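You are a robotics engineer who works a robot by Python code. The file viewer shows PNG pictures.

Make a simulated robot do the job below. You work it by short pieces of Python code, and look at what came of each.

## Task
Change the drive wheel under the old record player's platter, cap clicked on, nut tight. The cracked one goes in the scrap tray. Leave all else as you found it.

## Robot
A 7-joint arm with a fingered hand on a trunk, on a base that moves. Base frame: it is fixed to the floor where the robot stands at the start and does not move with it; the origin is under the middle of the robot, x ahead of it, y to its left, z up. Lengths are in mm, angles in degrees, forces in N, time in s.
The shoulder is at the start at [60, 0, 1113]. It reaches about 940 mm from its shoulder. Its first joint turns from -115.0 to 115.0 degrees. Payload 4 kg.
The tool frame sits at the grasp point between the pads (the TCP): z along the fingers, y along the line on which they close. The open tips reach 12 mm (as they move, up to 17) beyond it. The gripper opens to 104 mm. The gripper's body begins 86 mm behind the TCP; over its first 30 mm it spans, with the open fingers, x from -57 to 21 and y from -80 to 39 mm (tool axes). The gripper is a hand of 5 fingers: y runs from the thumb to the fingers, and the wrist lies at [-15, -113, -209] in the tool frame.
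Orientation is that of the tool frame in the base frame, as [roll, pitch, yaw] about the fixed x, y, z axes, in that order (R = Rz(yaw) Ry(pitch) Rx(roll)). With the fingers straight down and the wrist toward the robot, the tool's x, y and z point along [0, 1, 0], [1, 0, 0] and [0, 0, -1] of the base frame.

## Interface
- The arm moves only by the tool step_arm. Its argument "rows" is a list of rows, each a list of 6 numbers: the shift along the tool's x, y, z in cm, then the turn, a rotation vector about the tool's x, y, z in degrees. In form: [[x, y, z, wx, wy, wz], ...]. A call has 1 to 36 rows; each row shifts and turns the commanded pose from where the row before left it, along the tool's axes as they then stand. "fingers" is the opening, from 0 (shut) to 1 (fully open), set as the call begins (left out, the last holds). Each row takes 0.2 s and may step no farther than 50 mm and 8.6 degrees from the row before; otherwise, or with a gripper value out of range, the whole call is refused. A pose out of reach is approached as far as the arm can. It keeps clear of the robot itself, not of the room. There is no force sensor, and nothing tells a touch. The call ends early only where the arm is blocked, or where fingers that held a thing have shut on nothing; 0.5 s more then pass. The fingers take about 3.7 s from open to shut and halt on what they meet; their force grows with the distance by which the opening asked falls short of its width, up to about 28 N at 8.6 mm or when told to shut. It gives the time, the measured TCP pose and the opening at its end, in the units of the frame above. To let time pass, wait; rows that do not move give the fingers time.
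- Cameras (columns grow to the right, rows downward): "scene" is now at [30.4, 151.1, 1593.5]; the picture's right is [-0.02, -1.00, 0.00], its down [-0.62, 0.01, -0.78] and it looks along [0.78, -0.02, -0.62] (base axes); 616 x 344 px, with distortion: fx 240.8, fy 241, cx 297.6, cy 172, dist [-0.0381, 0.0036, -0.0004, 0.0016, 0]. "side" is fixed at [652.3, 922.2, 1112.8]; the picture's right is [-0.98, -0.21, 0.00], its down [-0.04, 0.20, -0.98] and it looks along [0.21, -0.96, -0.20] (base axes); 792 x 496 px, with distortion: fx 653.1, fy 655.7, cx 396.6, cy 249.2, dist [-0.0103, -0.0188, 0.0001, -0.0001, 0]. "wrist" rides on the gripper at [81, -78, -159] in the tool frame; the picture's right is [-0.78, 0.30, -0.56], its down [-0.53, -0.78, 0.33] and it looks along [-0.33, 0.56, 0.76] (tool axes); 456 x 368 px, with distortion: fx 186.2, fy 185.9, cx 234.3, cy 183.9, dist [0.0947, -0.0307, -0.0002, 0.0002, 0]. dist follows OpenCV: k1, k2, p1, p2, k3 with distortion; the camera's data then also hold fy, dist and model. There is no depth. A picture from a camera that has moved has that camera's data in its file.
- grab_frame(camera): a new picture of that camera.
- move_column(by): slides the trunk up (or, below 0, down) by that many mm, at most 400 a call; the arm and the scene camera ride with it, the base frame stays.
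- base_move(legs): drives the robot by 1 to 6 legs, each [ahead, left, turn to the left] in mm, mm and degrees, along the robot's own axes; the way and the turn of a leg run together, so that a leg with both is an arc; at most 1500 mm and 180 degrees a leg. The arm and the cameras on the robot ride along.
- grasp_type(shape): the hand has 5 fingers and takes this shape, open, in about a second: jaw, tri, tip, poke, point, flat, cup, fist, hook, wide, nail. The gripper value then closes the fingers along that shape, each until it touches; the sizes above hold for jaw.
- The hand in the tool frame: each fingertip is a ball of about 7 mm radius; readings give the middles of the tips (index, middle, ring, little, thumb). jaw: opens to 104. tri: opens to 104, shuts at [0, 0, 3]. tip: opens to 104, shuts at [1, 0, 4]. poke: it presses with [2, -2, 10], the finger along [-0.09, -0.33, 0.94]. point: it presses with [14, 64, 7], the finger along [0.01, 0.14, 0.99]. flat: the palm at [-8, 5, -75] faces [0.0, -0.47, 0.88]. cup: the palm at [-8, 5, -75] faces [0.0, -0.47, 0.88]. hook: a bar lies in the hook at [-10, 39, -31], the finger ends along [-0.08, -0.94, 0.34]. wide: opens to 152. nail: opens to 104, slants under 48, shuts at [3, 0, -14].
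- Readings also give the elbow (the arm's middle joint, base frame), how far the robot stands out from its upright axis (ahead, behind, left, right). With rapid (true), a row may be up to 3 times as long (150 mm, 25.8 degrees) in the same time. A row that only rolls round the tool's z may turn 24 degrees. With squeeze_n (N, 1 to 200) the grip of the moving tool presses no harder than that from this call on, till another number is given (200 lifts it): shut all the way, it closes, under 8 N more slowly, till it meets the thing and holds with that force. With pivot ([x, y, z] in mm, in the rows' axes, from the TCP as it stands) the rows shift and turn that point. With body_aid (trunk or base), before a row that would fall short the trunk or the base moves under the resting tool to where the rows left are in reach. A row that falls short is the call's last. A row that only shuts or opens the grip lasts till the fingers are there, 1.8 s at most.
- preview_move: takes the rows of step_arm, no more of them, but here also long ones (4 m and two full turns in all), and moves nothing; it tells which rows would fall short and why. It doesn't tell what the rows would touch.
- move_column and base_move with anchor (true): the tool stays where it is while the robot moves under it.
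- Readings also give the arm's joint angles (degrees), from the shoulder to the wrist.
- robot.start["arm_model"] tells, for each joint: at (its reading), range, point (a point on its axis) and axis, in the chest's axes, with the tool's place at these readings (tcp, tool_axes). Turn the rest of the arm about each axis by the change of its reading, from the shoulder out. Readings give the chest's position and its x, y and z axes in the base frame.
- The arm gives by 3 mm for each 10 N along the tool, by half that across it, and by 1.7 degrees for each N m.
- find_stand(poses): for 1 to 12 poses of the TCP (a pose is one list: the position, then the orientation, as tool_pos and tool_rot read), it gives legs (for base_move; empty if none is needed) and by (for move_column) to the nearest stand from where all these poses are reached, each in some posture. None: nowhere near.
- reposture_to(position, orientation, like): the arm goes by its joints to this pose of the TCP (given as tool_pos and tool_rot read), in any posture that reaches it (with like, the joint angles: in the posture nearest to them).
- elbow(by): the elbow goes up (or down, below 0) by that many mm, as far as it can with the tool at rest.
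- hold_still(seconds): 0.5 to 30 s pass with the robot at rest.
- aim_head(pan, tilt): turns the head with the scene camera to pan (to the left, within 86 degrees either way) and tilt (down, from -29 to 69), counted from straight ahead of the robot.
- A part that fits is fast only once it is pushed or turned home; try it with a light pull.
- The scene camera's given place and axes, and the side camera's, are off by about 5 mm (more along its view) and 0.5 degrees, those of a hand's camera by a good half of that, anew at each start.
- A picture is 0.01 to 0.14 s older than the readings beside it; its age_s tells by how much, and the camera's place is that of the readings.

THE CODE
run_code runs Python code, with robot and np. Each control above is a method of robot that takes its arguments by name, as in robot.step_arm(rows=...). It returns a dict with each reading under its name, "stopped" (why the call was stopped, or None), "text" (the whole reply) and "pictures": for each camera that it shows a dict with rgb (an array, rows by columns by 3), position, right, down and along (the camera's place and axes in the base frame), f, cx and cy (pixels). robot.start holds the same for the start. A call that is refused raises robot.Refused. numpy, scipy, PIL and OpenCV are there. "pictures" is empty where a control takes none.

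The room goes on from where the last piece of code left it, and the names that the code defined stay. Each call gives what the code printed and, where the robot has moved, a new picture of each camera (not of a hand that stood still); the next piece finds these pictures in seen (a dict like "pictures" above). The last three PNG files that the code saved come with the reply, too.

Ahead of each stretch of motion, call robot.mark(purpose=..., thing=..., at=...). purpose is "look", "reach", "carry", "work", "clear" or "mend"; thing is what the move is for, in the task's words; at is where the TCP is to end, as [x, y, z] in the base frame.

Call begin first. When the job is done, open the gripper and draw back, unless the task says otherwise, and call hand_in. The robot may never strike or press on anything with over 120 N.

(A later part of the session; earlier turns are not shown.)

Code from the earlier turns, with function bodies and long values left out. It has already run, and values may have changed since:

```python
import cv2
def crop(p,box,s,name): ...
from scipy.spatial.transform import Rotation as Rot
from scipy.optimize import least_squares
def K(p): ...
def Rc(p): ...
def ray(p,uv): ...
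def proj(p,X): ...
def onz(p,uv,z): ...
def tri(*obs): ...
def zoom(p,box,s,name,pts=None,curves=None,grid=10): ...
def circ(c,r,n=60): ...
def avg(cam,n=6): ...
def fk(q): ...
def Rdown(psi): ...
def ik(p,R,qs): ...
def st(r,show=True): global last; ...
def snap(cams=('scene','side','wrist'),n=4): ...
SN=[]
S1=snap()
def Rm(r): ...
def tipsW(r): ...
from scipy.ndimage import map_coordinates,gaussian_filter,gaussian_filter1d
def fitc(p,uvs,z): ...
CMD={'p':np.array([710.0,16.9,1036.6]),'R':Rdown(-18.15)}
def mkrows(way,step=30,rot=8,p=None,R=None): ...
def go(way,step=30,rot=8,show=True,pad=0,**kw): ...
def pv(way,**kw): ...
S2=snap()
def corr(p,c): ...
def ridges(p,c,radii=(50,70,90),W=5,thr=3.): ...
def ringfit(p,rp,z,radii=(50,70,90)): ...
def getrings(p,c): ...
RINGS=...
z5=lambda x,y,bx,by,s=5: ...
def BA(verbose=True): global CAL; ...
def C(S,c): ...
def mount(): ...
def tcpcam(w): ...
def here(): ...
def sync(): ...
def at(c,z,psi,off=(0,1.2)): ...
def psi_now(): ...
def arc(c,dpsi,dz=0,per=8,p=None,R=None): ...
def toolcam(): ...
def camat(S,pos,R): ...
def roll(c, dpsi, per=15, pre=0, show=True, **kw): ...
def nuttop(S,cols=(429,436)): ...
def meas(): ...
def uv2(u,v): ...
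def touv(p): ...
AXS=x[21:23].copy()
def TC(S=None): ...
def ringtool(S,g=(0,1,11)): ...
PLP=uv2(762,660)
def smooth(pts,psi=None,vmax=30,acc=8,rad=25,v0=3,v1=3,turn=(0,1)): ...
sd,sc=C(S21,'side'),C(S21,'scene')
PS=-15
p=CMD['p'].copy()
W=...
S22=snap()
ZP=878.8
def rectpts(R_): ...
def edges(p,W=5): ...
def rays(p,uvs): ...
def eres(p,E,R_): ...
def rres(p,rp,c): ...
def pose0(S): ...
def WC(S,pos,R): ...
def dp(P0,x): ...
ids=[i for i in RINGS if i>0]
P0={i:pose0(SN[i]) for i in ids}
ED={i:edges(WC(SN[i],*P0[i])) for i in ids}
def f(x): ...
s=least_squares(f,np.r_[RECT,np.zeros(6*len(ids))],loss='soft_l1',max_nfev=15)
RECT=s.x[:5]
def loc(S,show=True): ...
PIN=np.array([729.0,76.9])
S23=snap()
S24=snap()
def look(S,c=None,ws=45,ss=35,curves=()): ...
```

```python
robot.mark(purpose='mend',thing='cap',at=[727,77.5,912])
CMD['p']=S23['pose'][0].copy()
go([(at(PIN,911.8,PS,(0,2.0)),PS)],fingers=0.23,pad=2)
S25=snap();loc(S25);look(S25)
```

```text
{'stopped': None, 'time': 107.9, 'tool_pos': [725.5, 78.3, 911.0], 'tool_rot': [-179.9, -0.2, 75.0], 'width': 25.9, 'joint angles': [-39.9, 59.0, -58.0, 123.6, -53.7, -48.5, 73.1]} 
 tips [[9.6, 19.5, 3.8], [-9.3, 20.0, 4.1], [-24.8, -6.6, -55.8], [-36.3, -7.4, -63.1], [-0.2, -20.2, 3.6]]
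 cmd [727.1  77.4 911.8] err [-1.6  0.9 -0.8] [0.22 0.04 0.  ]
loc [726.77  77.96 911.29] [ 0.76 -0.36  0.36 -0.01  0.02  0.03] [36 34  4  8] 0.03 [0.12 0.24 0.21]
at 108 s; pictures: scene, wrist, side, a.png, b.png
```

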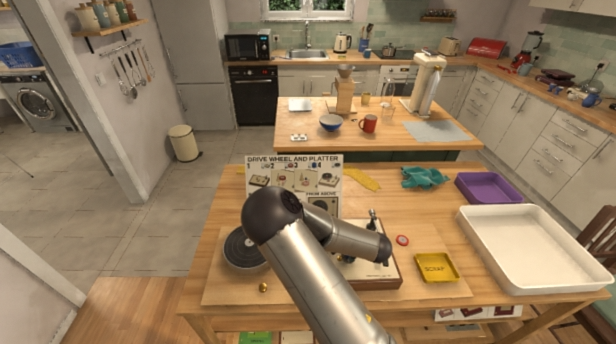

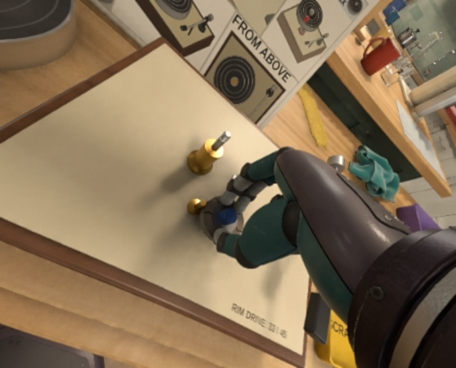

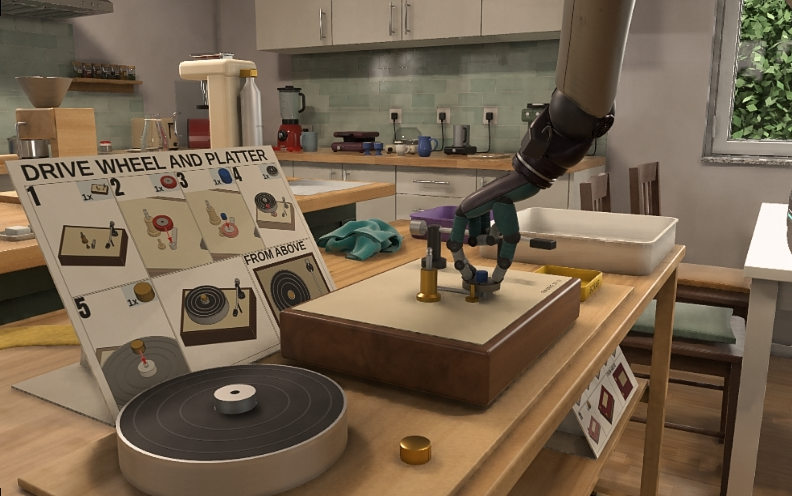

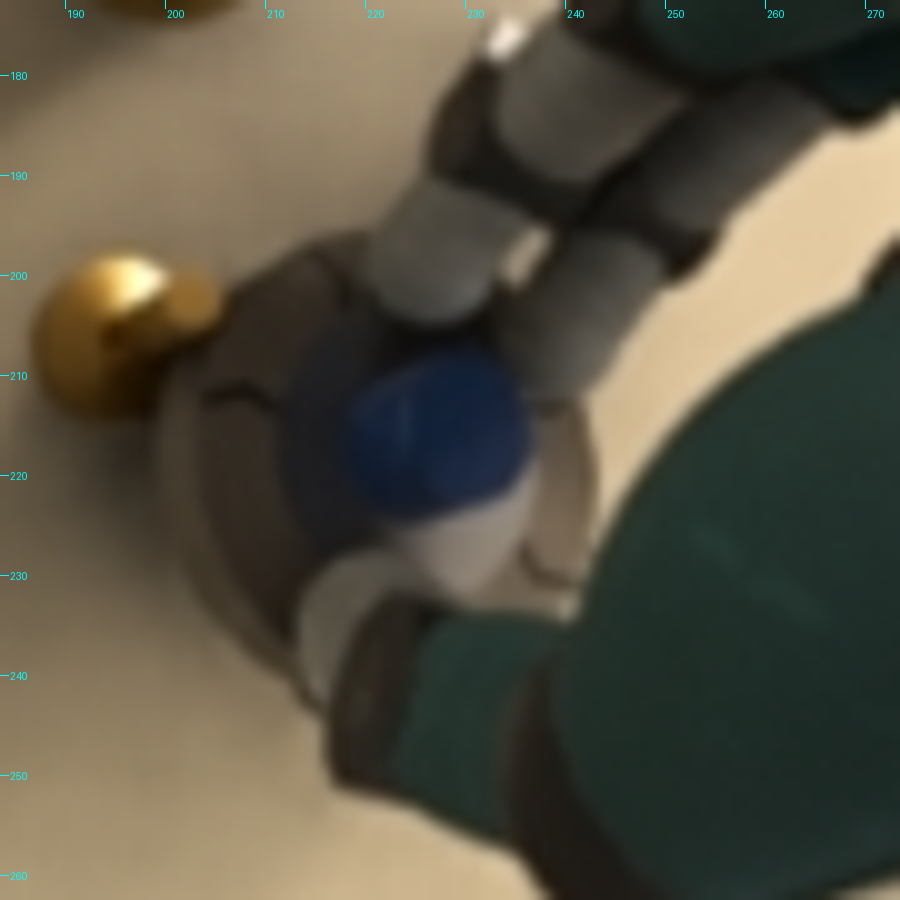

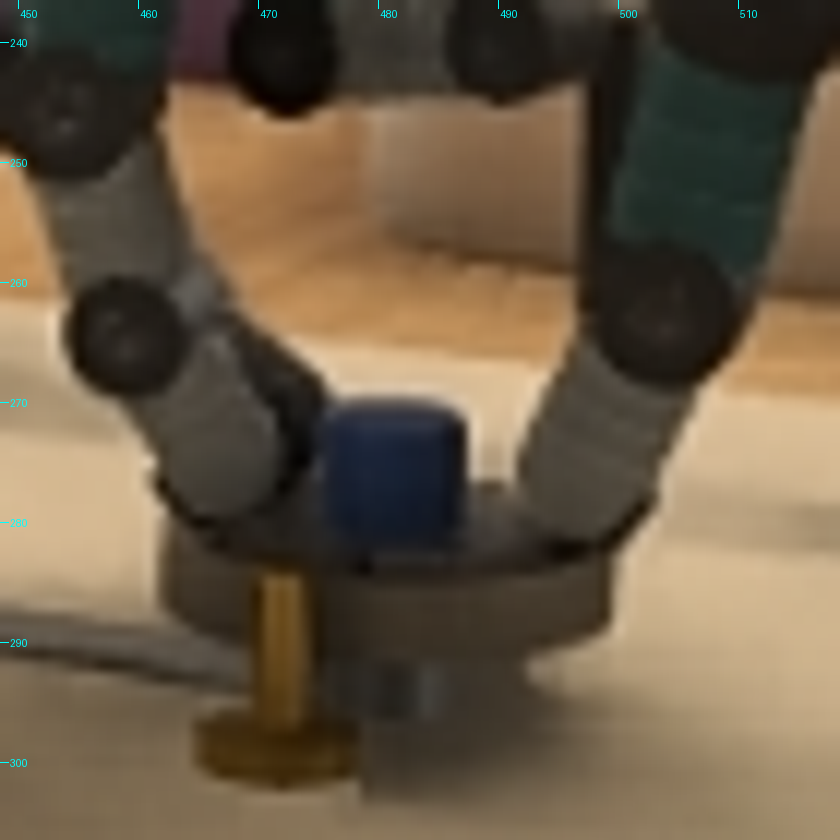

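```python
robot.mark(purpose='reach',thing='cap',at=[727,77.5,912])
go([(CMD['p']+[0.3,-0.5,0.9],None)],fingers=0.0,squeeze_n=16,pad=5)
S26=snap();loc(S26);look(S26)
```

```text
{'stopped': None, 'time': 109.7, 'tool_pos': [727.5, 76.7, 912.1], 'tool_rot': [180.0, -0.2, 75.0], 'width': 7.5, 'joint angles': [-39.7, 59.0, -58.1, 123.4, -53.7, -48.5, 73.1]} 
 tips [[9.0, 9.8, 5.0], [-8.4, 10.3, 4.7], [-23.8, -8.3, -61.9], [-36.0, -7.8, -66.7], [-0.9, -11.9, 1.7]]
 cmd [727.4  76.9 912.7] err [ 0.1 -0.2 -0.6] [ 0.19 -0.05 -0.  ]
loc [727.92  76.37 911.76] [ 0.39  0.11 -0.1   0.01  0.06  0.05] [36 34  7  8] 0.03 [0.11 0.23 0.2 ]
at 110 s; pictures: scene, wrist, side, a.png, b.png
```

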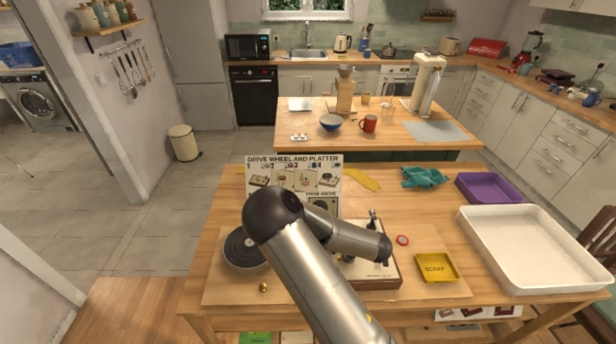

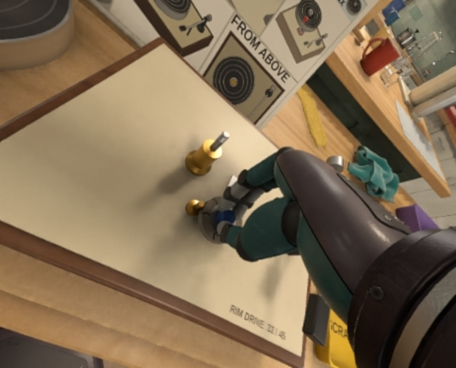

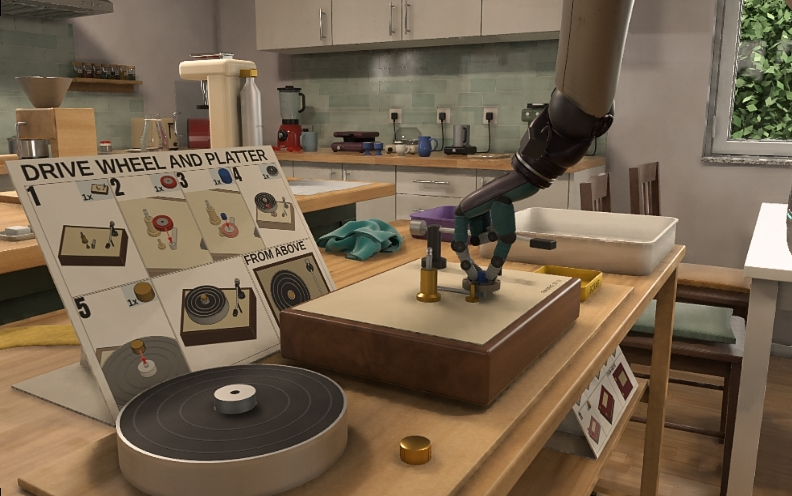

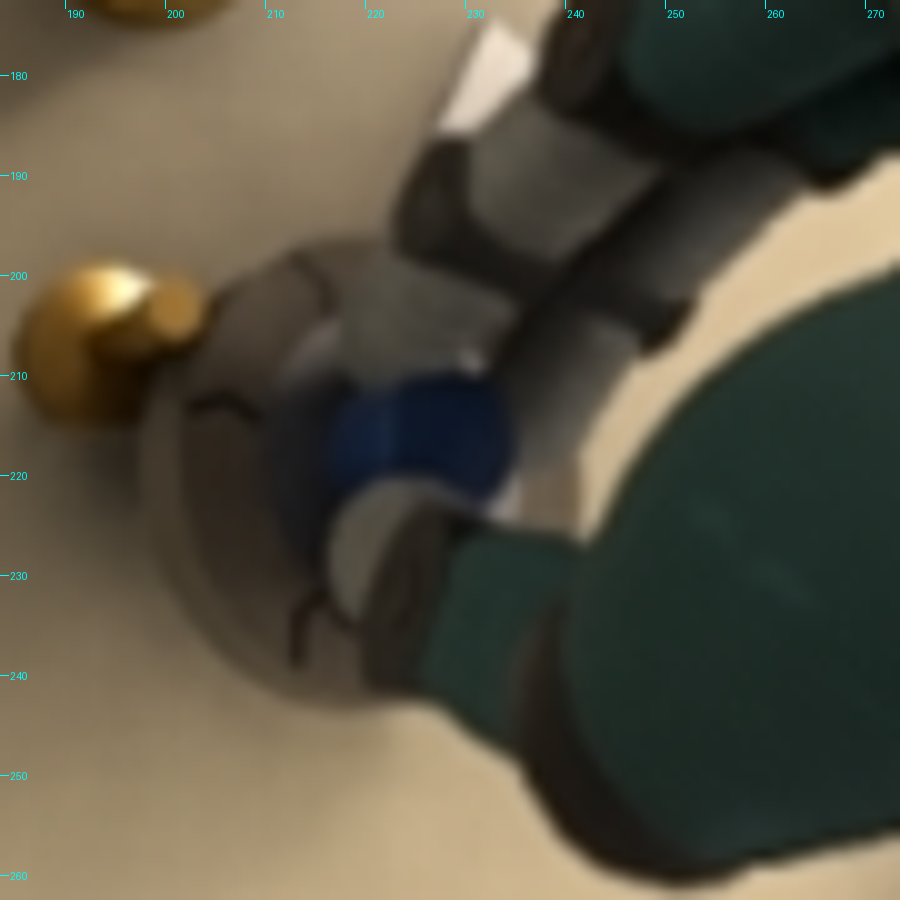

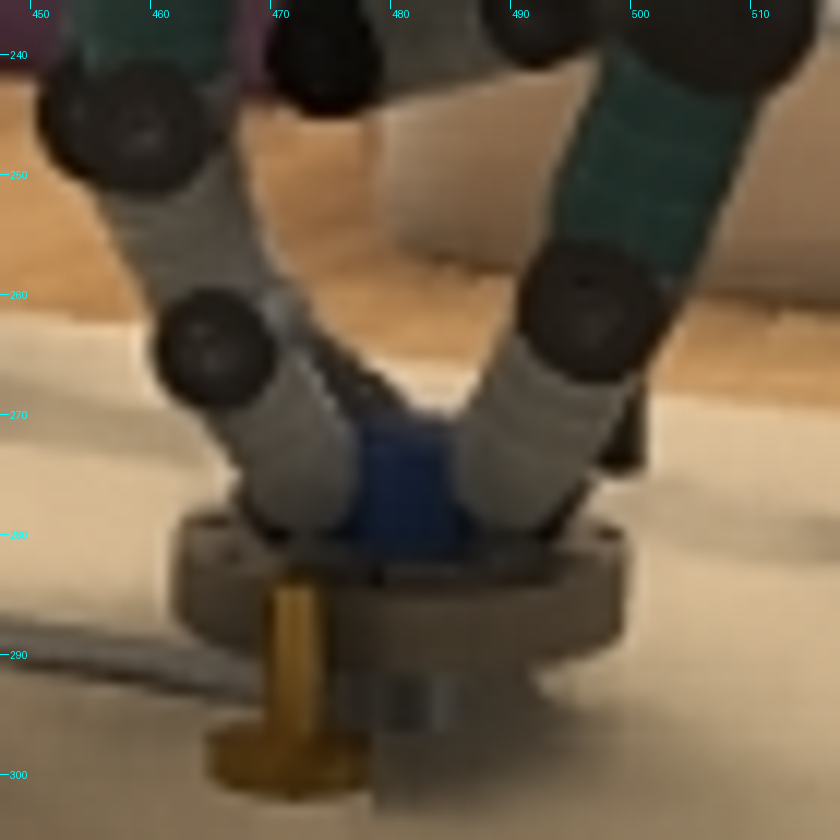

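```python
robot.mark(purpose='work',thing='cap',at=[727,77,934])
p=CMD['p'].copy()
go([(p+[0,0,10],None,1.7),(p+[0,0,22],None,4)],fingers=0.0,squeeze_n=21)
S27=snap();loc(S27);look(S27,c=[*PIN,915])
```

```text
{'stopped': None, 'time': 112.1, 'tool_pos': [726.8, 77.1, 935.1], 'tool_rot': [-179.9, -0.3, 75.0], 'width': 6.8, 'joint angles': [-41.1, 55.4, -60.7, 123.9, -58.8, -47.3, 76.0]} 
 tips [[10.5, 10.2, 3.7], [-9.2, 7.6, 3.3], [-25.4, -3.6, -66.1], [-36.5, -4.8, -70.3], [0.5, -9.6, 2.4]]
 cmd [727.4  76.9 934.7] err [-0.6  0.2  0.4] [0.32 0.02 0.  ]
loc [727.17  76.62 934.64] [ 0.22 -0.23 -0.18 -0.02  0.07  0.04] [37 35  6 11] 0.04 [0.14 0.25 0.21]
at 112 s; pictures: scene, wrist, side, a.png, b.png
```

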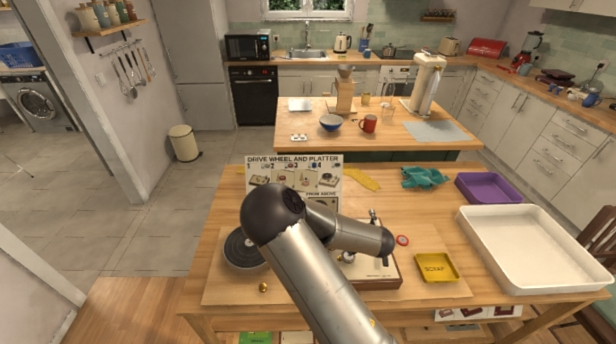

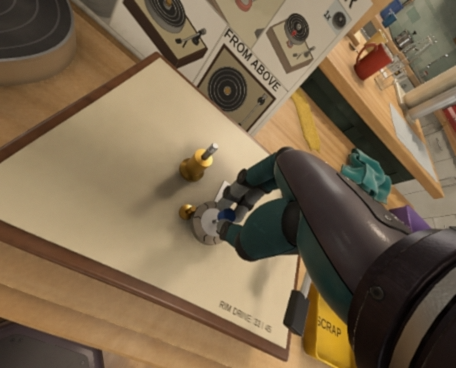

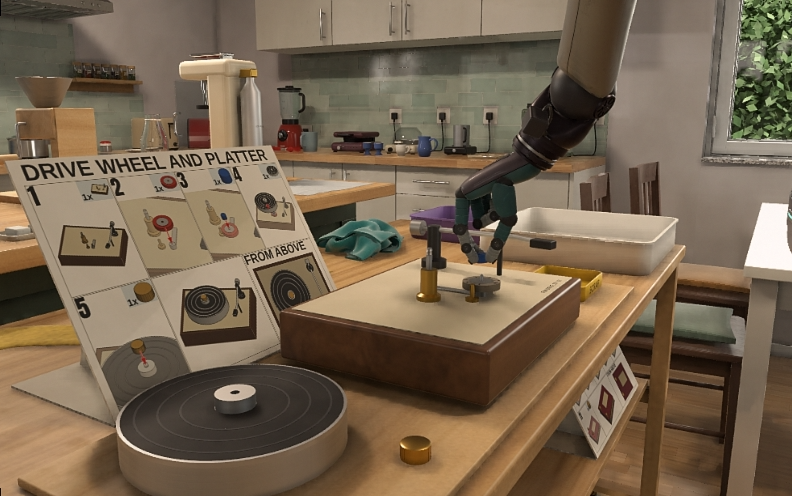

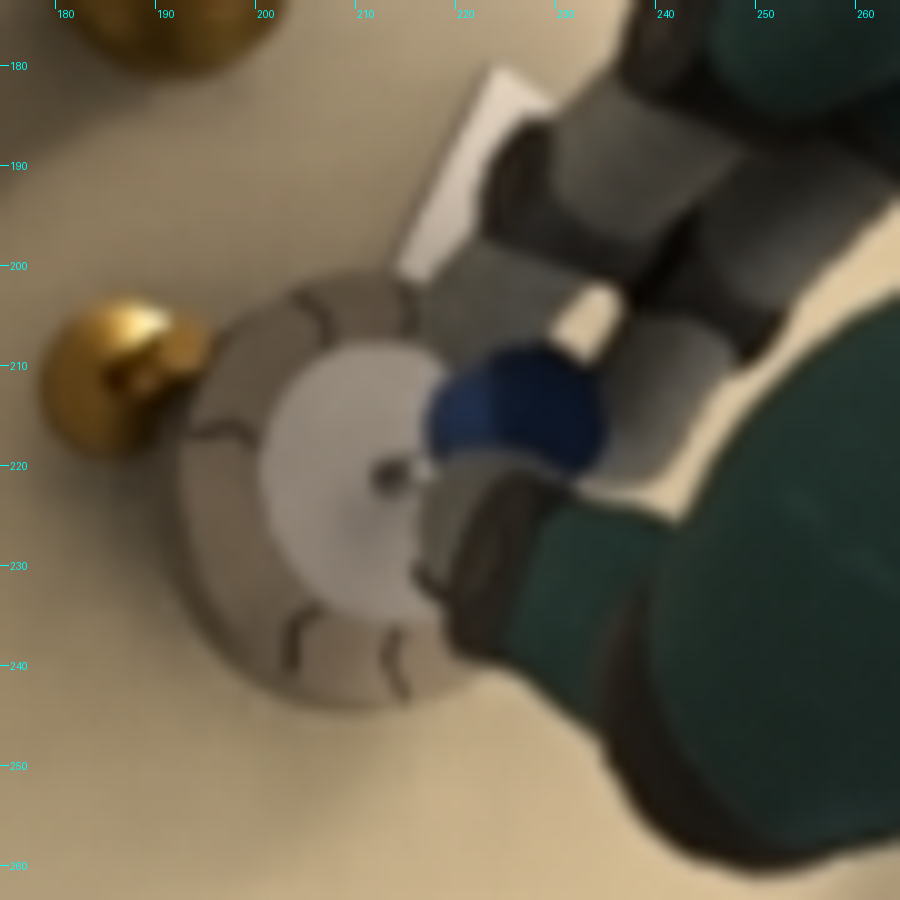

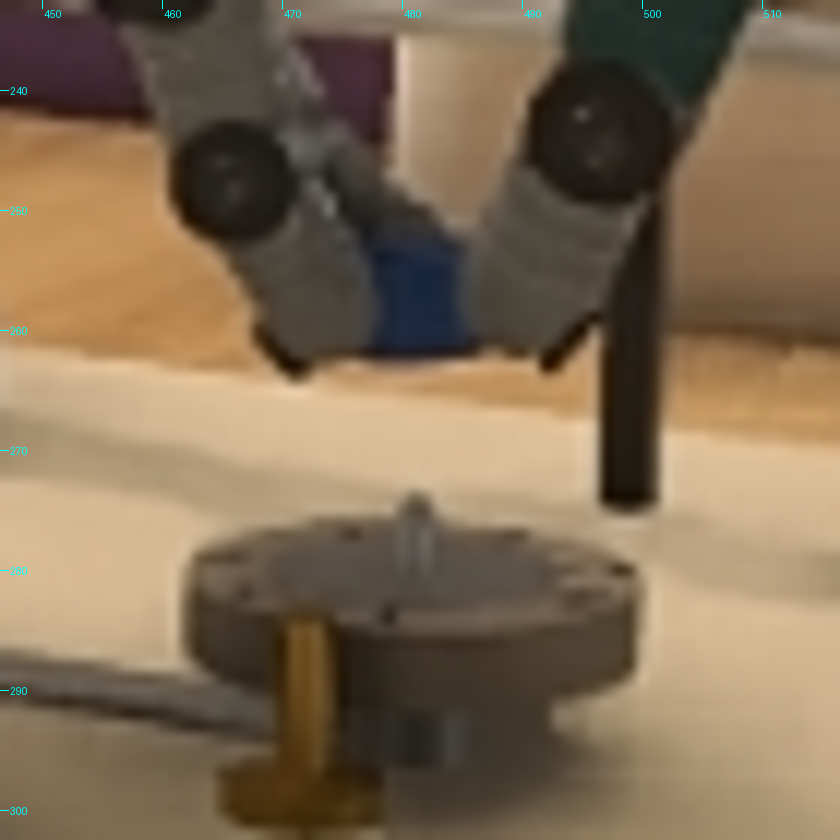

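```python
CAPP=uv2(636,405)
robot.mark(purpose='carry',thing='cap',at=[*CAPP.round(),891])
W=smooth([[*uv2(640,335),936],[*CAPP,930],[*CAPP,890.8]],vmax=25,acc=7,rad=20,v1=1.5)
go(W,squeeze_n=10,fingers=0.0)
S28=snap();loc(S28);look(S28)
p=C(S28,'side');zoom(p,(455,255,510,305),18,'c.png',curves=[proj(p,circ([*PIN,z],r)) for z,r in [(908,1),(899,2.5)]])
```

```text
{'stopped': None, 'time': 114.4, 'tool_pos': [730.2, 189.2, 891.6], 'tool_rot': [180.0, -0.3, 74.9], 'width': 8.8, 'joint angles': [-59.1, 59.9, -54.4, 128.4, -40.6, -39.1, 77.3]} 
 tips [[9.5, 8.0, 4.7], [-8.3, 9.3, 3.5], [-25.4, -3.6, -66.1], [-36.5, -4.8, -70.3], [-0.1, -12.2, 1.5]]
 cmd [730.  188.6 890.8] err [0.2 0.6 0.8] [ 0.29 -0.08 -0.1 ]
loc [730.56 187.99 891.44] [ 0.37 -0.72  0.1  -0.02  0.01  0.1 ] [34 40  0  0] 0.05 [0.15 0.11 0.61]
at 114 s; pictures: scene, wrist, side, a.png, b.png, c.png
```

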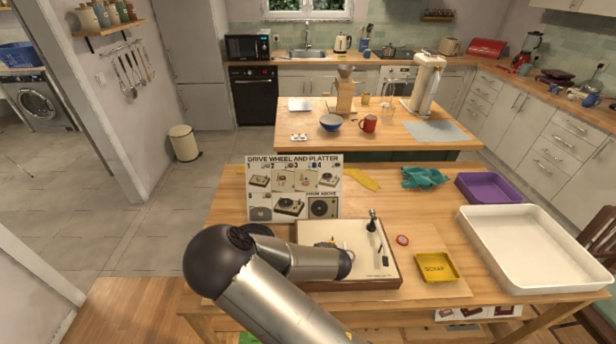

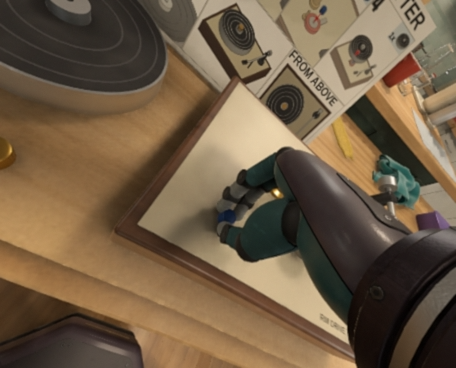

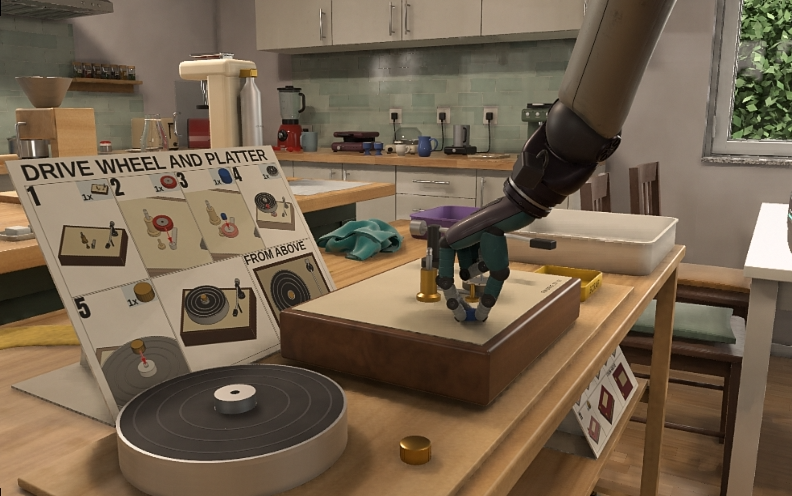

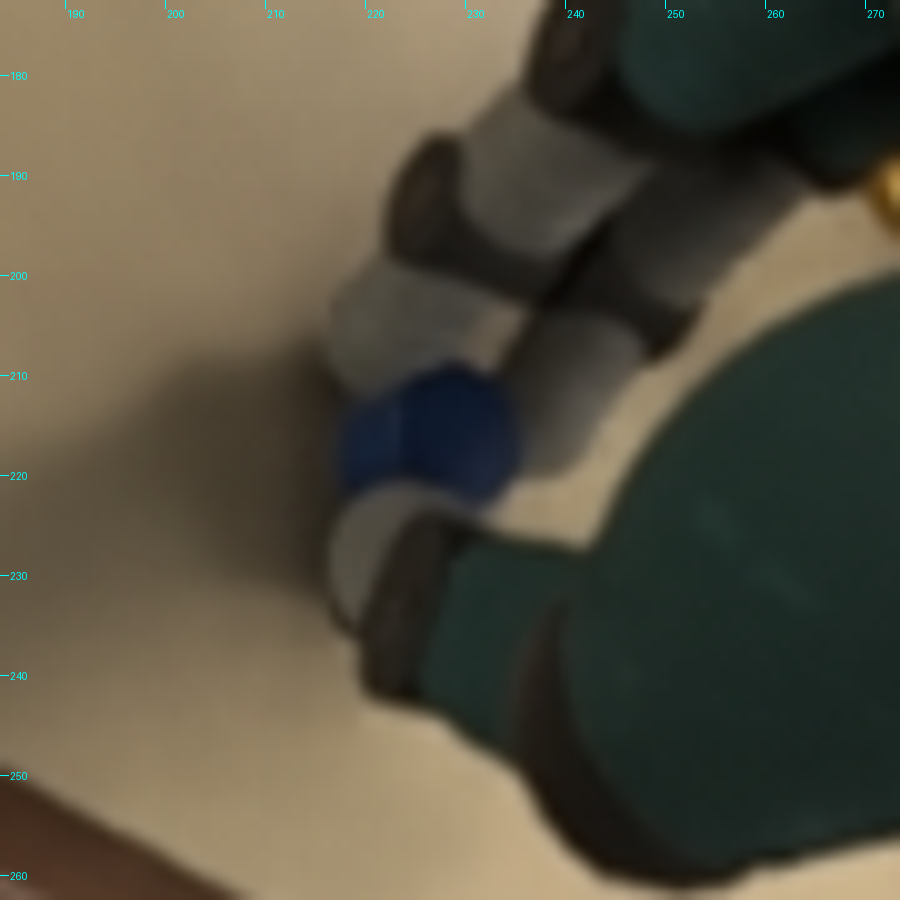

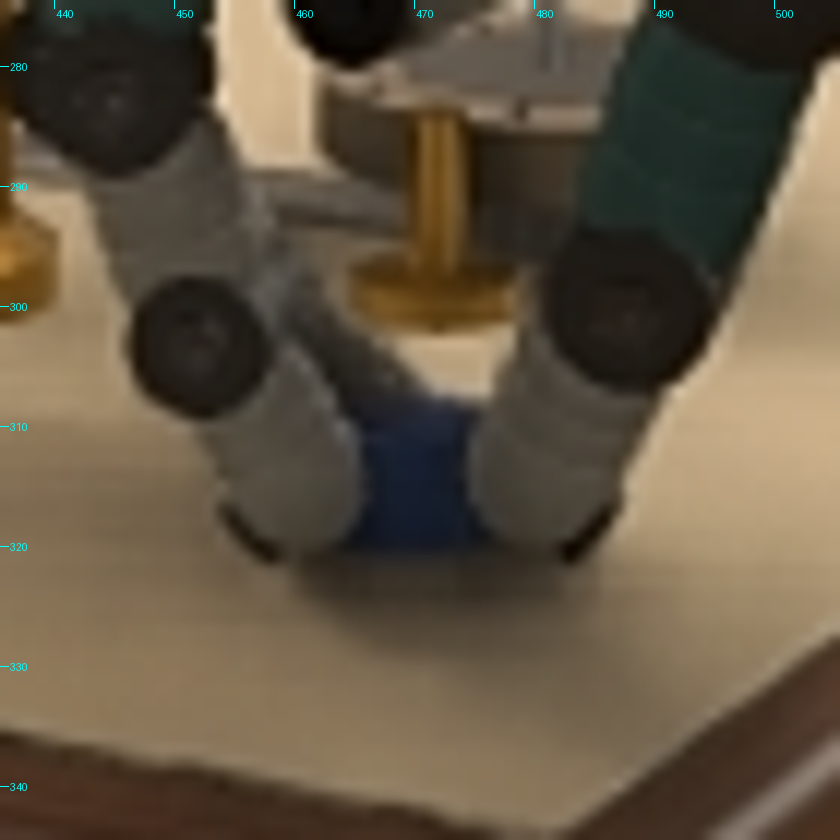

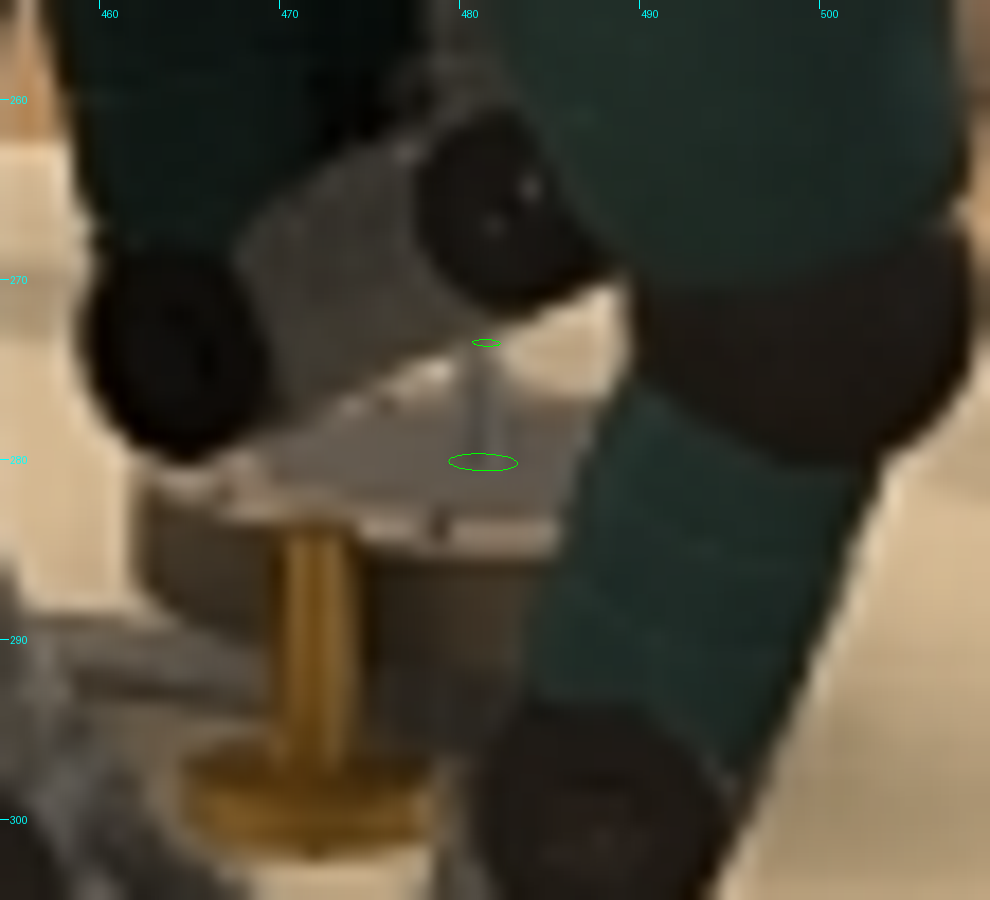

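```python
robot.mark(purpose='clear',thing='cap',at=[*CAPP.round(),900])
p=CMD['p'].copy()
go([(p,None),(p,None),(p+[0,0,2],None),(p+[0,0,8],None)],fingers=0.3,show=False)
robot.mark(purpose='reach',thing='cracked drive wheel',at=[728,77,898])
W=smooth([[*CAPP,932],[*uv2(638,315),932],at(PIN,928,PS,(0,1)),at(PIN,908,PS,(0,1))],vmax=25,acc=7,rad=18,v0=6,v1=2)
go(W,fingers=0.62,pad=1)
S29=snap();loc(S29);look(S29,ws=60,ss=55,curves=[circ([*PIN,899],25),circ([*PIN,908],1)])
```

```text
{'stopped': None, 'time': 118.9, 'tool_pos': [728.6, 77.8, 907.3], 'tool_rot': [-179.9, -0.3, 75.0], 'width': 62.7, 'joint angles': [-39.6, 59.8, -57.5, 123.2, -52.8, -48.7, 72.8]} 
 tips [[8.5, 39.2, 3.9], [-8.6, 38.5, 3.4], [-24.0, -7.4, -54.7], [-37.4, -7.6, -62.1], [-0.3, -39.7, 2.8]]
 cmd [728.   77.2 908. ] err [ 0.6  0.6 -0.7] [0.32 0.02 0.  ]
loc [728.32  77.57 907.11] [ 0.23 -0.17  0.03 -0.    0.06  0.01] [36 34  6  9] 0.03 [0.11 0.22 0.19]
at 119 s; pictures: scene, wrist, side, a.png, b.png
```

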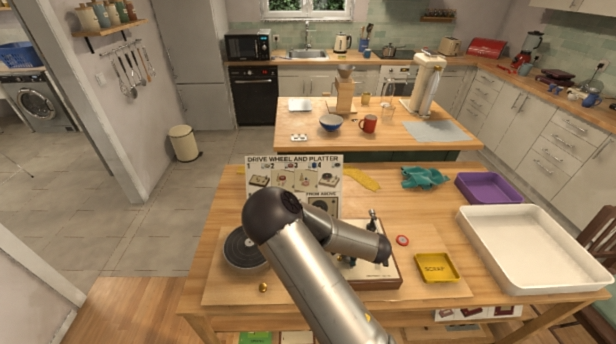

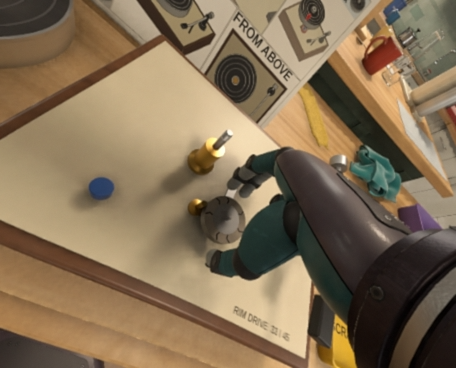

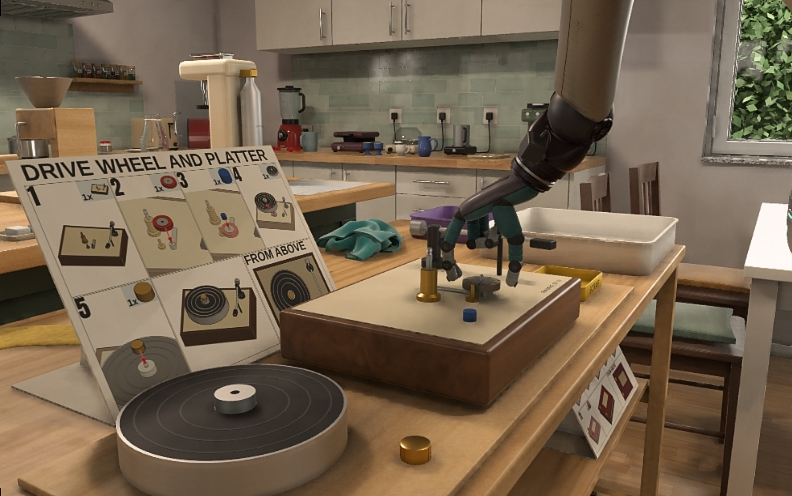

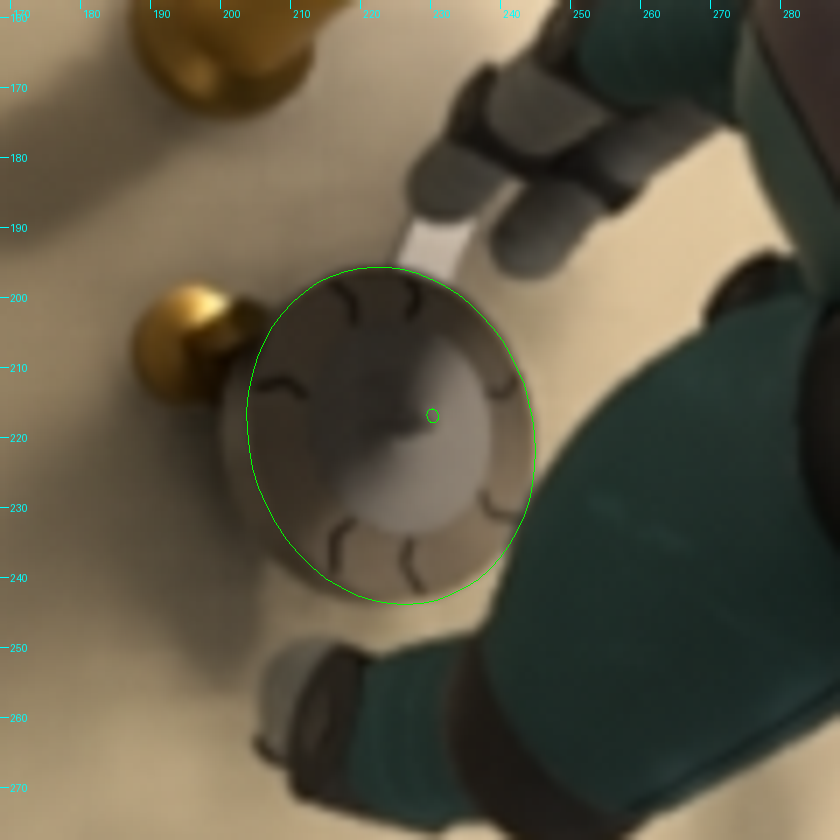

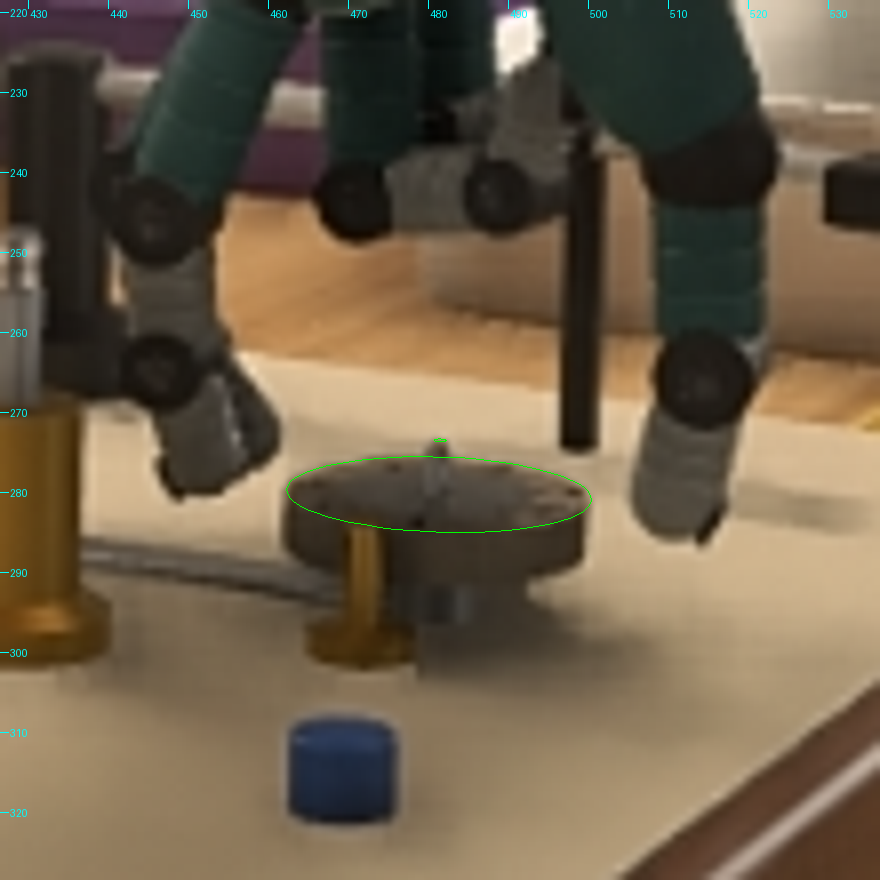

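```python
go([(CMD['p']+[0,-0.3,-9.2],None,4)],fingers=0.56)
go([(CMD['p'],None)],fingers=0.0,squeeze_n=10)
S30=snap();loc(S30)
robot.mark(purpose='carry',thing='cracked drive wheel',at=[610,-250,825])
p=CMD['p'].copy()
go([(p+[0,0,8],None,2.7),(p+[0,0,30],None,5.5)])
S31=snap();loc(S31);look(S31,c=[*PIN,908],ws=60,ss=45,curves=[circ([*PIN,890],6),circ([*PIN,908],1)])
zoom(S30['wrist'],(185,170,275,260),10,'c.png',curves=[proj(S30['W'],circ([*PIN,899],25))])
```

```text
{'stopped': None, 'time': 119.9, 'tool_pos': [728.1, 77.9, 897.4], 'tool_rot': [-179.9, -0.2, 75.0], 'width': 57.3, 'joint angles': [-39.1, 61.3, -56.5, 122.9, -51.0, -49.1, 71.8]} 
 tips [[8.7, 35.8, 4.2], [-9.5, 36.0, 4.1], [-24.0, -7.4, -54.7], [-35.8, -8.2, -61.8], [-0.7, -36.9, 2.7]]
 cmd [728.   76.9 898.8] err [ 0.1  1.  -1.4] [0.22 0.04 0.  ]
{'stopped': None, 'time': 121.5, 'tool_pos': [728.2, 77.9, 897.1], 'tool_rot': [-179.9, -0.3, 75.0], 'width': 43.2, 'joint angles': [-39.0, 61.3, -56.5, 122.9, -50.9, -49.2, 71.8]} 
 tips [[8.8, 27.9, 3.8], [-8.6, 29.3, 4.0], [-25.0, -6.9, -62.3], [-35.9, -7.2, -68.3], [-0.1, -28.5, 2.8]]
 cmd [728.   76.9 898.8] err [ 0.2  1.  -1.7] [0.32 0.02 0.  ]
loc [728.15  77.49 897.88] [-0.4  -0.06  0.75 -0.02  0.09  0.08] [36 33  6 10] 0.04 [0.11 0.22 0.18]
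{'stopped': None, 'time': 123.4, 'tool_pos': [726.7, 76.9, 927.1], 'tool_rot': [-179.9, -0.2, 75.0], 'width': 42.8, 'joint angles': [-40.6, 56.3, -59.8, 123.8, -57.4, -47.6, 75.1]} 
 tips [[8.0, 28.1, 3.8], [-8.6, 29.3, 4.0], [-25.8, -5.6, -65.2], [-37.9, -6.2, -69.8], [-0.1, -28.5, 2.8]]
 cmd [728.   76.9 928.8] err [-1.3  0.  -1.7] [0.22 0.04 0.  ]
loc [727.17  76.61 927.4 ] [ 0.29  0.07  0.25 -0.    0.02  0.07] [37 35  5  9] 0.04 [0.12 0.24 0.21]
at 123 s; pictures: scene, wrist, side, a.png, b.png, c.png
```

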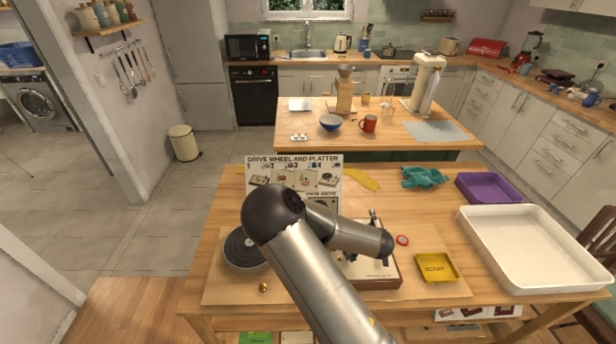

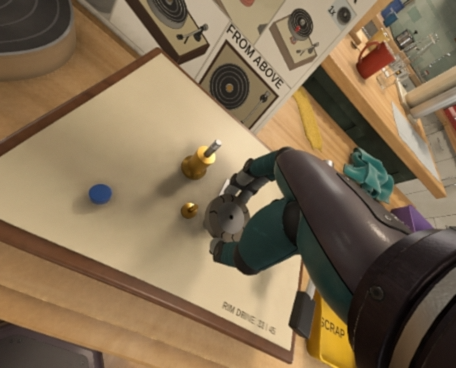

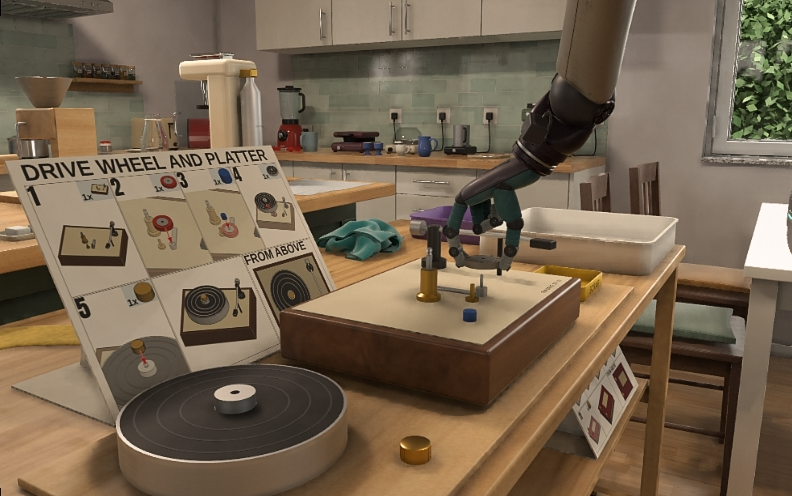

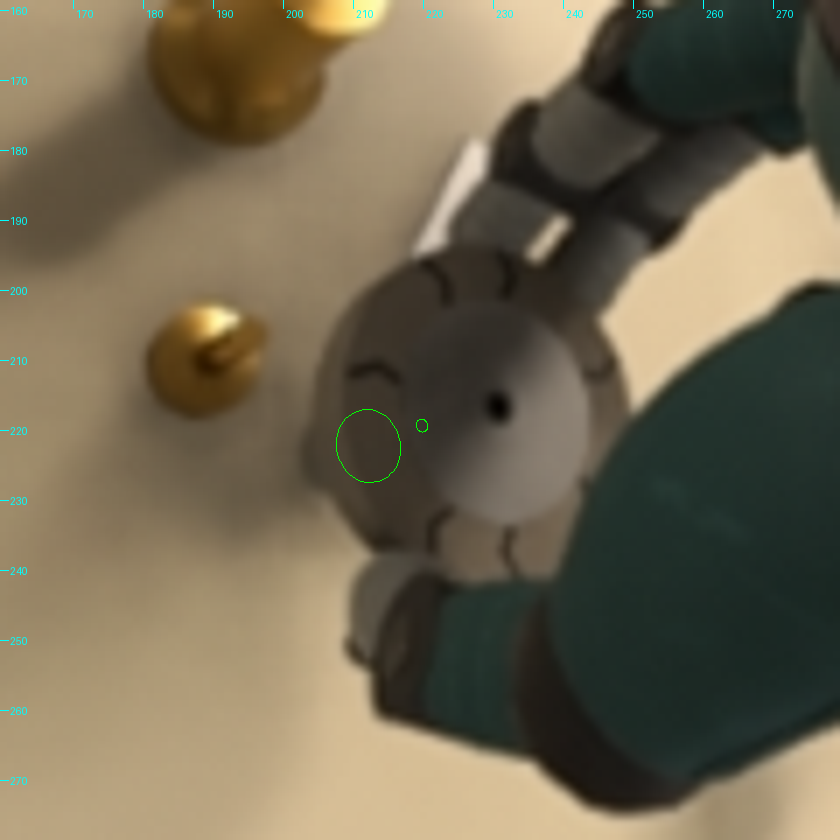

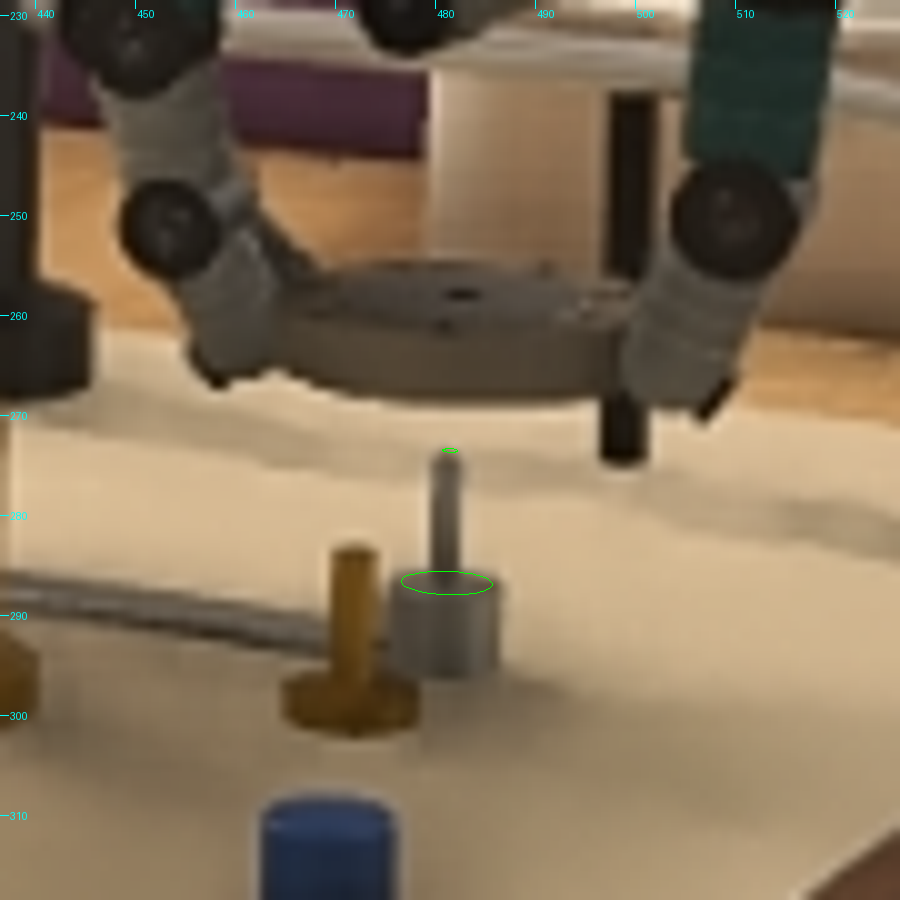

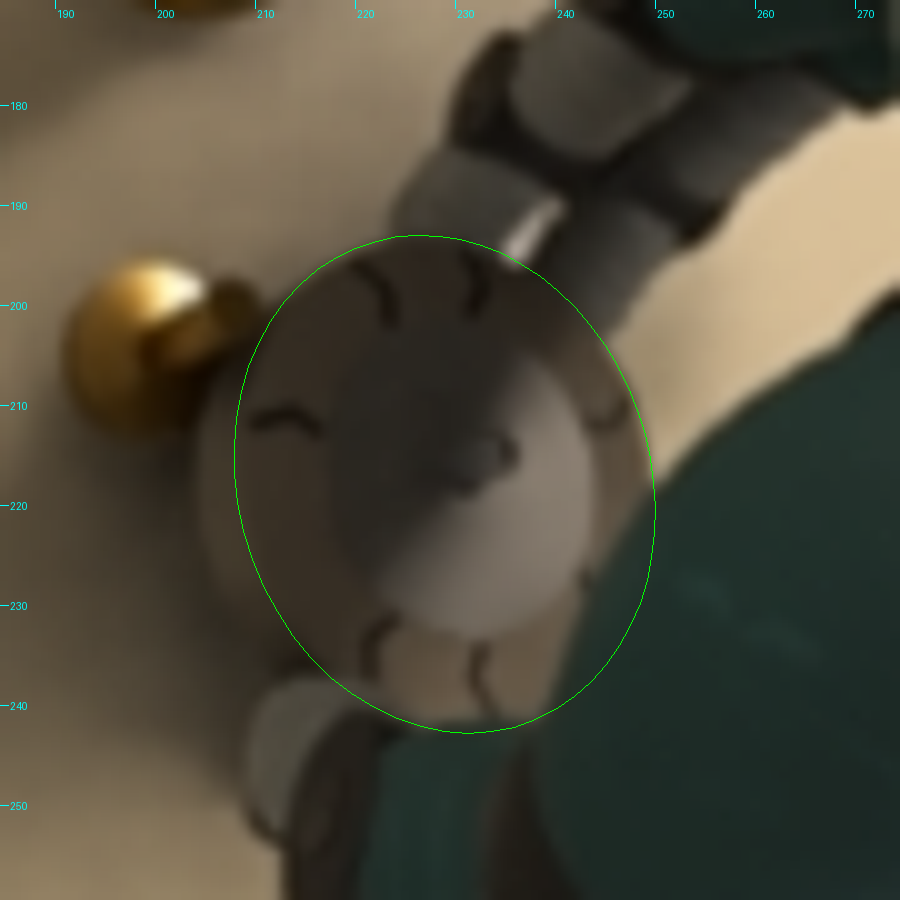

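```python
loc(S2);loc(S1)
sc=C(S1,'scene')
prs=[(z5(925,543,230,145),z5(640,690,120,0,7)),(z5(1078,538,230,145),z5(695,455,120,0,7)),(z5(1147,668,230,145),z5(910,612,120,0,7)),(z5(975,680,230,145),z5(893,835,120,0,7))]
T=np.array([tri((sc,a),(S2['W'],b))[0] for a,b in prs]);print(T,[touv(t) for t in T]);TRAY=T.mean(0)[:2];print(TRAY)
p=CMD['p']
W=smooth([[p[0],p[1],990],[*uv2(655,60),990],[*TRAY,950],[*TRAY,850]],psi=-25,vmax=40,acc=9,rad=30,v0=4,v1=3,turn=(.3,.9))
print(len(W));pv(W+[([*TRAY,822],None),([761,-205,880],-25),([761,-205,820],-25)])
```

```text
loc [792.08 111.65 984.54] [ 0.46 -0.41  0.27  0.02 -0.03  0.07] [12 40 40  7] 0.03 [0.24 0.23 0.26]
loc [ 709.69   17.03 1037.27] [-0.3  -0.03  0.41  0.01 -0.    0.08] [32 19  6 28] 0.06 [0.27 0.36 0.31]
[[ 684.1 -198.7  832.1]
 [ 645.  -310.9  837.4]
 [ 546.5 -279.1  836.2]
 [ 583.4 -161.2  834.6]] [array([712.02,  22.42]), array([709.5 , -96.37]), array([606.  , -96.56]), array([604.66,  26.97])]
[ 614.75 -237.48]
16
every row is in reach
fingertips at the last pose, as now bent (base frame): [[790.0, -209.0, 815.0], [784.0, -225.0, 815.0], [746.0, -225.0, 884.0], [740.0, -236.0, 889.0], [735.0, -193.0, 816.0]]
at 123 s; pictures: scene, wrist, side
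```

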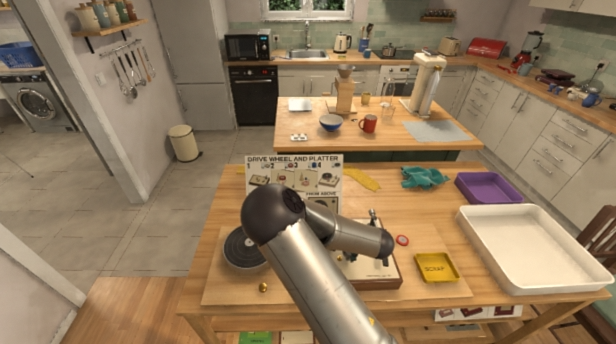

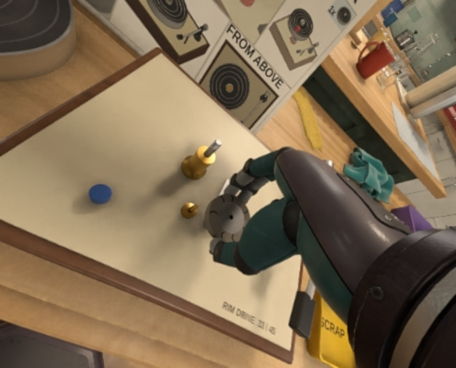

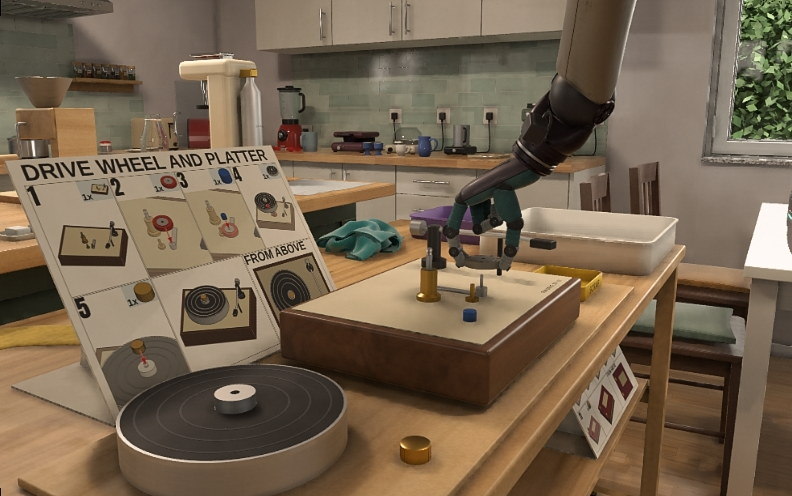

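```python
W=smooth([[p[0],p[1],990],[*uv2(655,60),990],[*TRAY,950],[*TRAY,852]],psi=42,vmax=40,acc=9,rad=30,v0=4,v1=3,turn=(.25,.95))
pv(W+[([*TRAY,822],None),([761,-205,880],15),([761,-205,820],15)])
go(W)
S32=snap();loc(S32);print(meas())
zoom(S32['wrist'],(120,100,340,320),5,'a.png',curves=[proj(S32['W'],np.r_[T,T[:1]]),proj(S32['W'],circ([761,-205,817.5],25))])
```

```text
every row is in reach
fingertips at the last pose, as now bent (base frame): [[786.0, -190.0, 815.0], [792.0, -206.0, 815.0], [763.0, -230.0, 884.0], [765.0, -242.0, 889.0], [733.0, -212.0, 816.0]]
{'stopped': None, 'time': 127.6, 'tool_pos': [614.6, -237.3, 851.3], 'tool_rot': [180.0, 0.0, 132.1], 'width': 42.8, 'joint angles': [28.1, 83.2, -52.9, 56.7, -93.7, -92.4, 38.5]} 
 tips [[8.0, 28.1, 3.8], [-8.6, 29.3, 4.0], [-25.8, -5.6, -65.2], [-37.9, -6.2, -69.8], [-0.1, -28.5, 2.8]]
 cmd [ 614.8 -237.5  852. ] err [-0.1  0.2 -0.7] [ 0.  -0.   0.1]
loc [ 614.35 -236.71  851.64] [-0.36  1.19  0.82  0.02 -0.05  0.07] [ 4  0  0 40] 0.08 [0.58 1.07 0.77]
[ 614.71 -237.9   850.81]
at 128 s; pictures: scene, wrist, side, a.png
```

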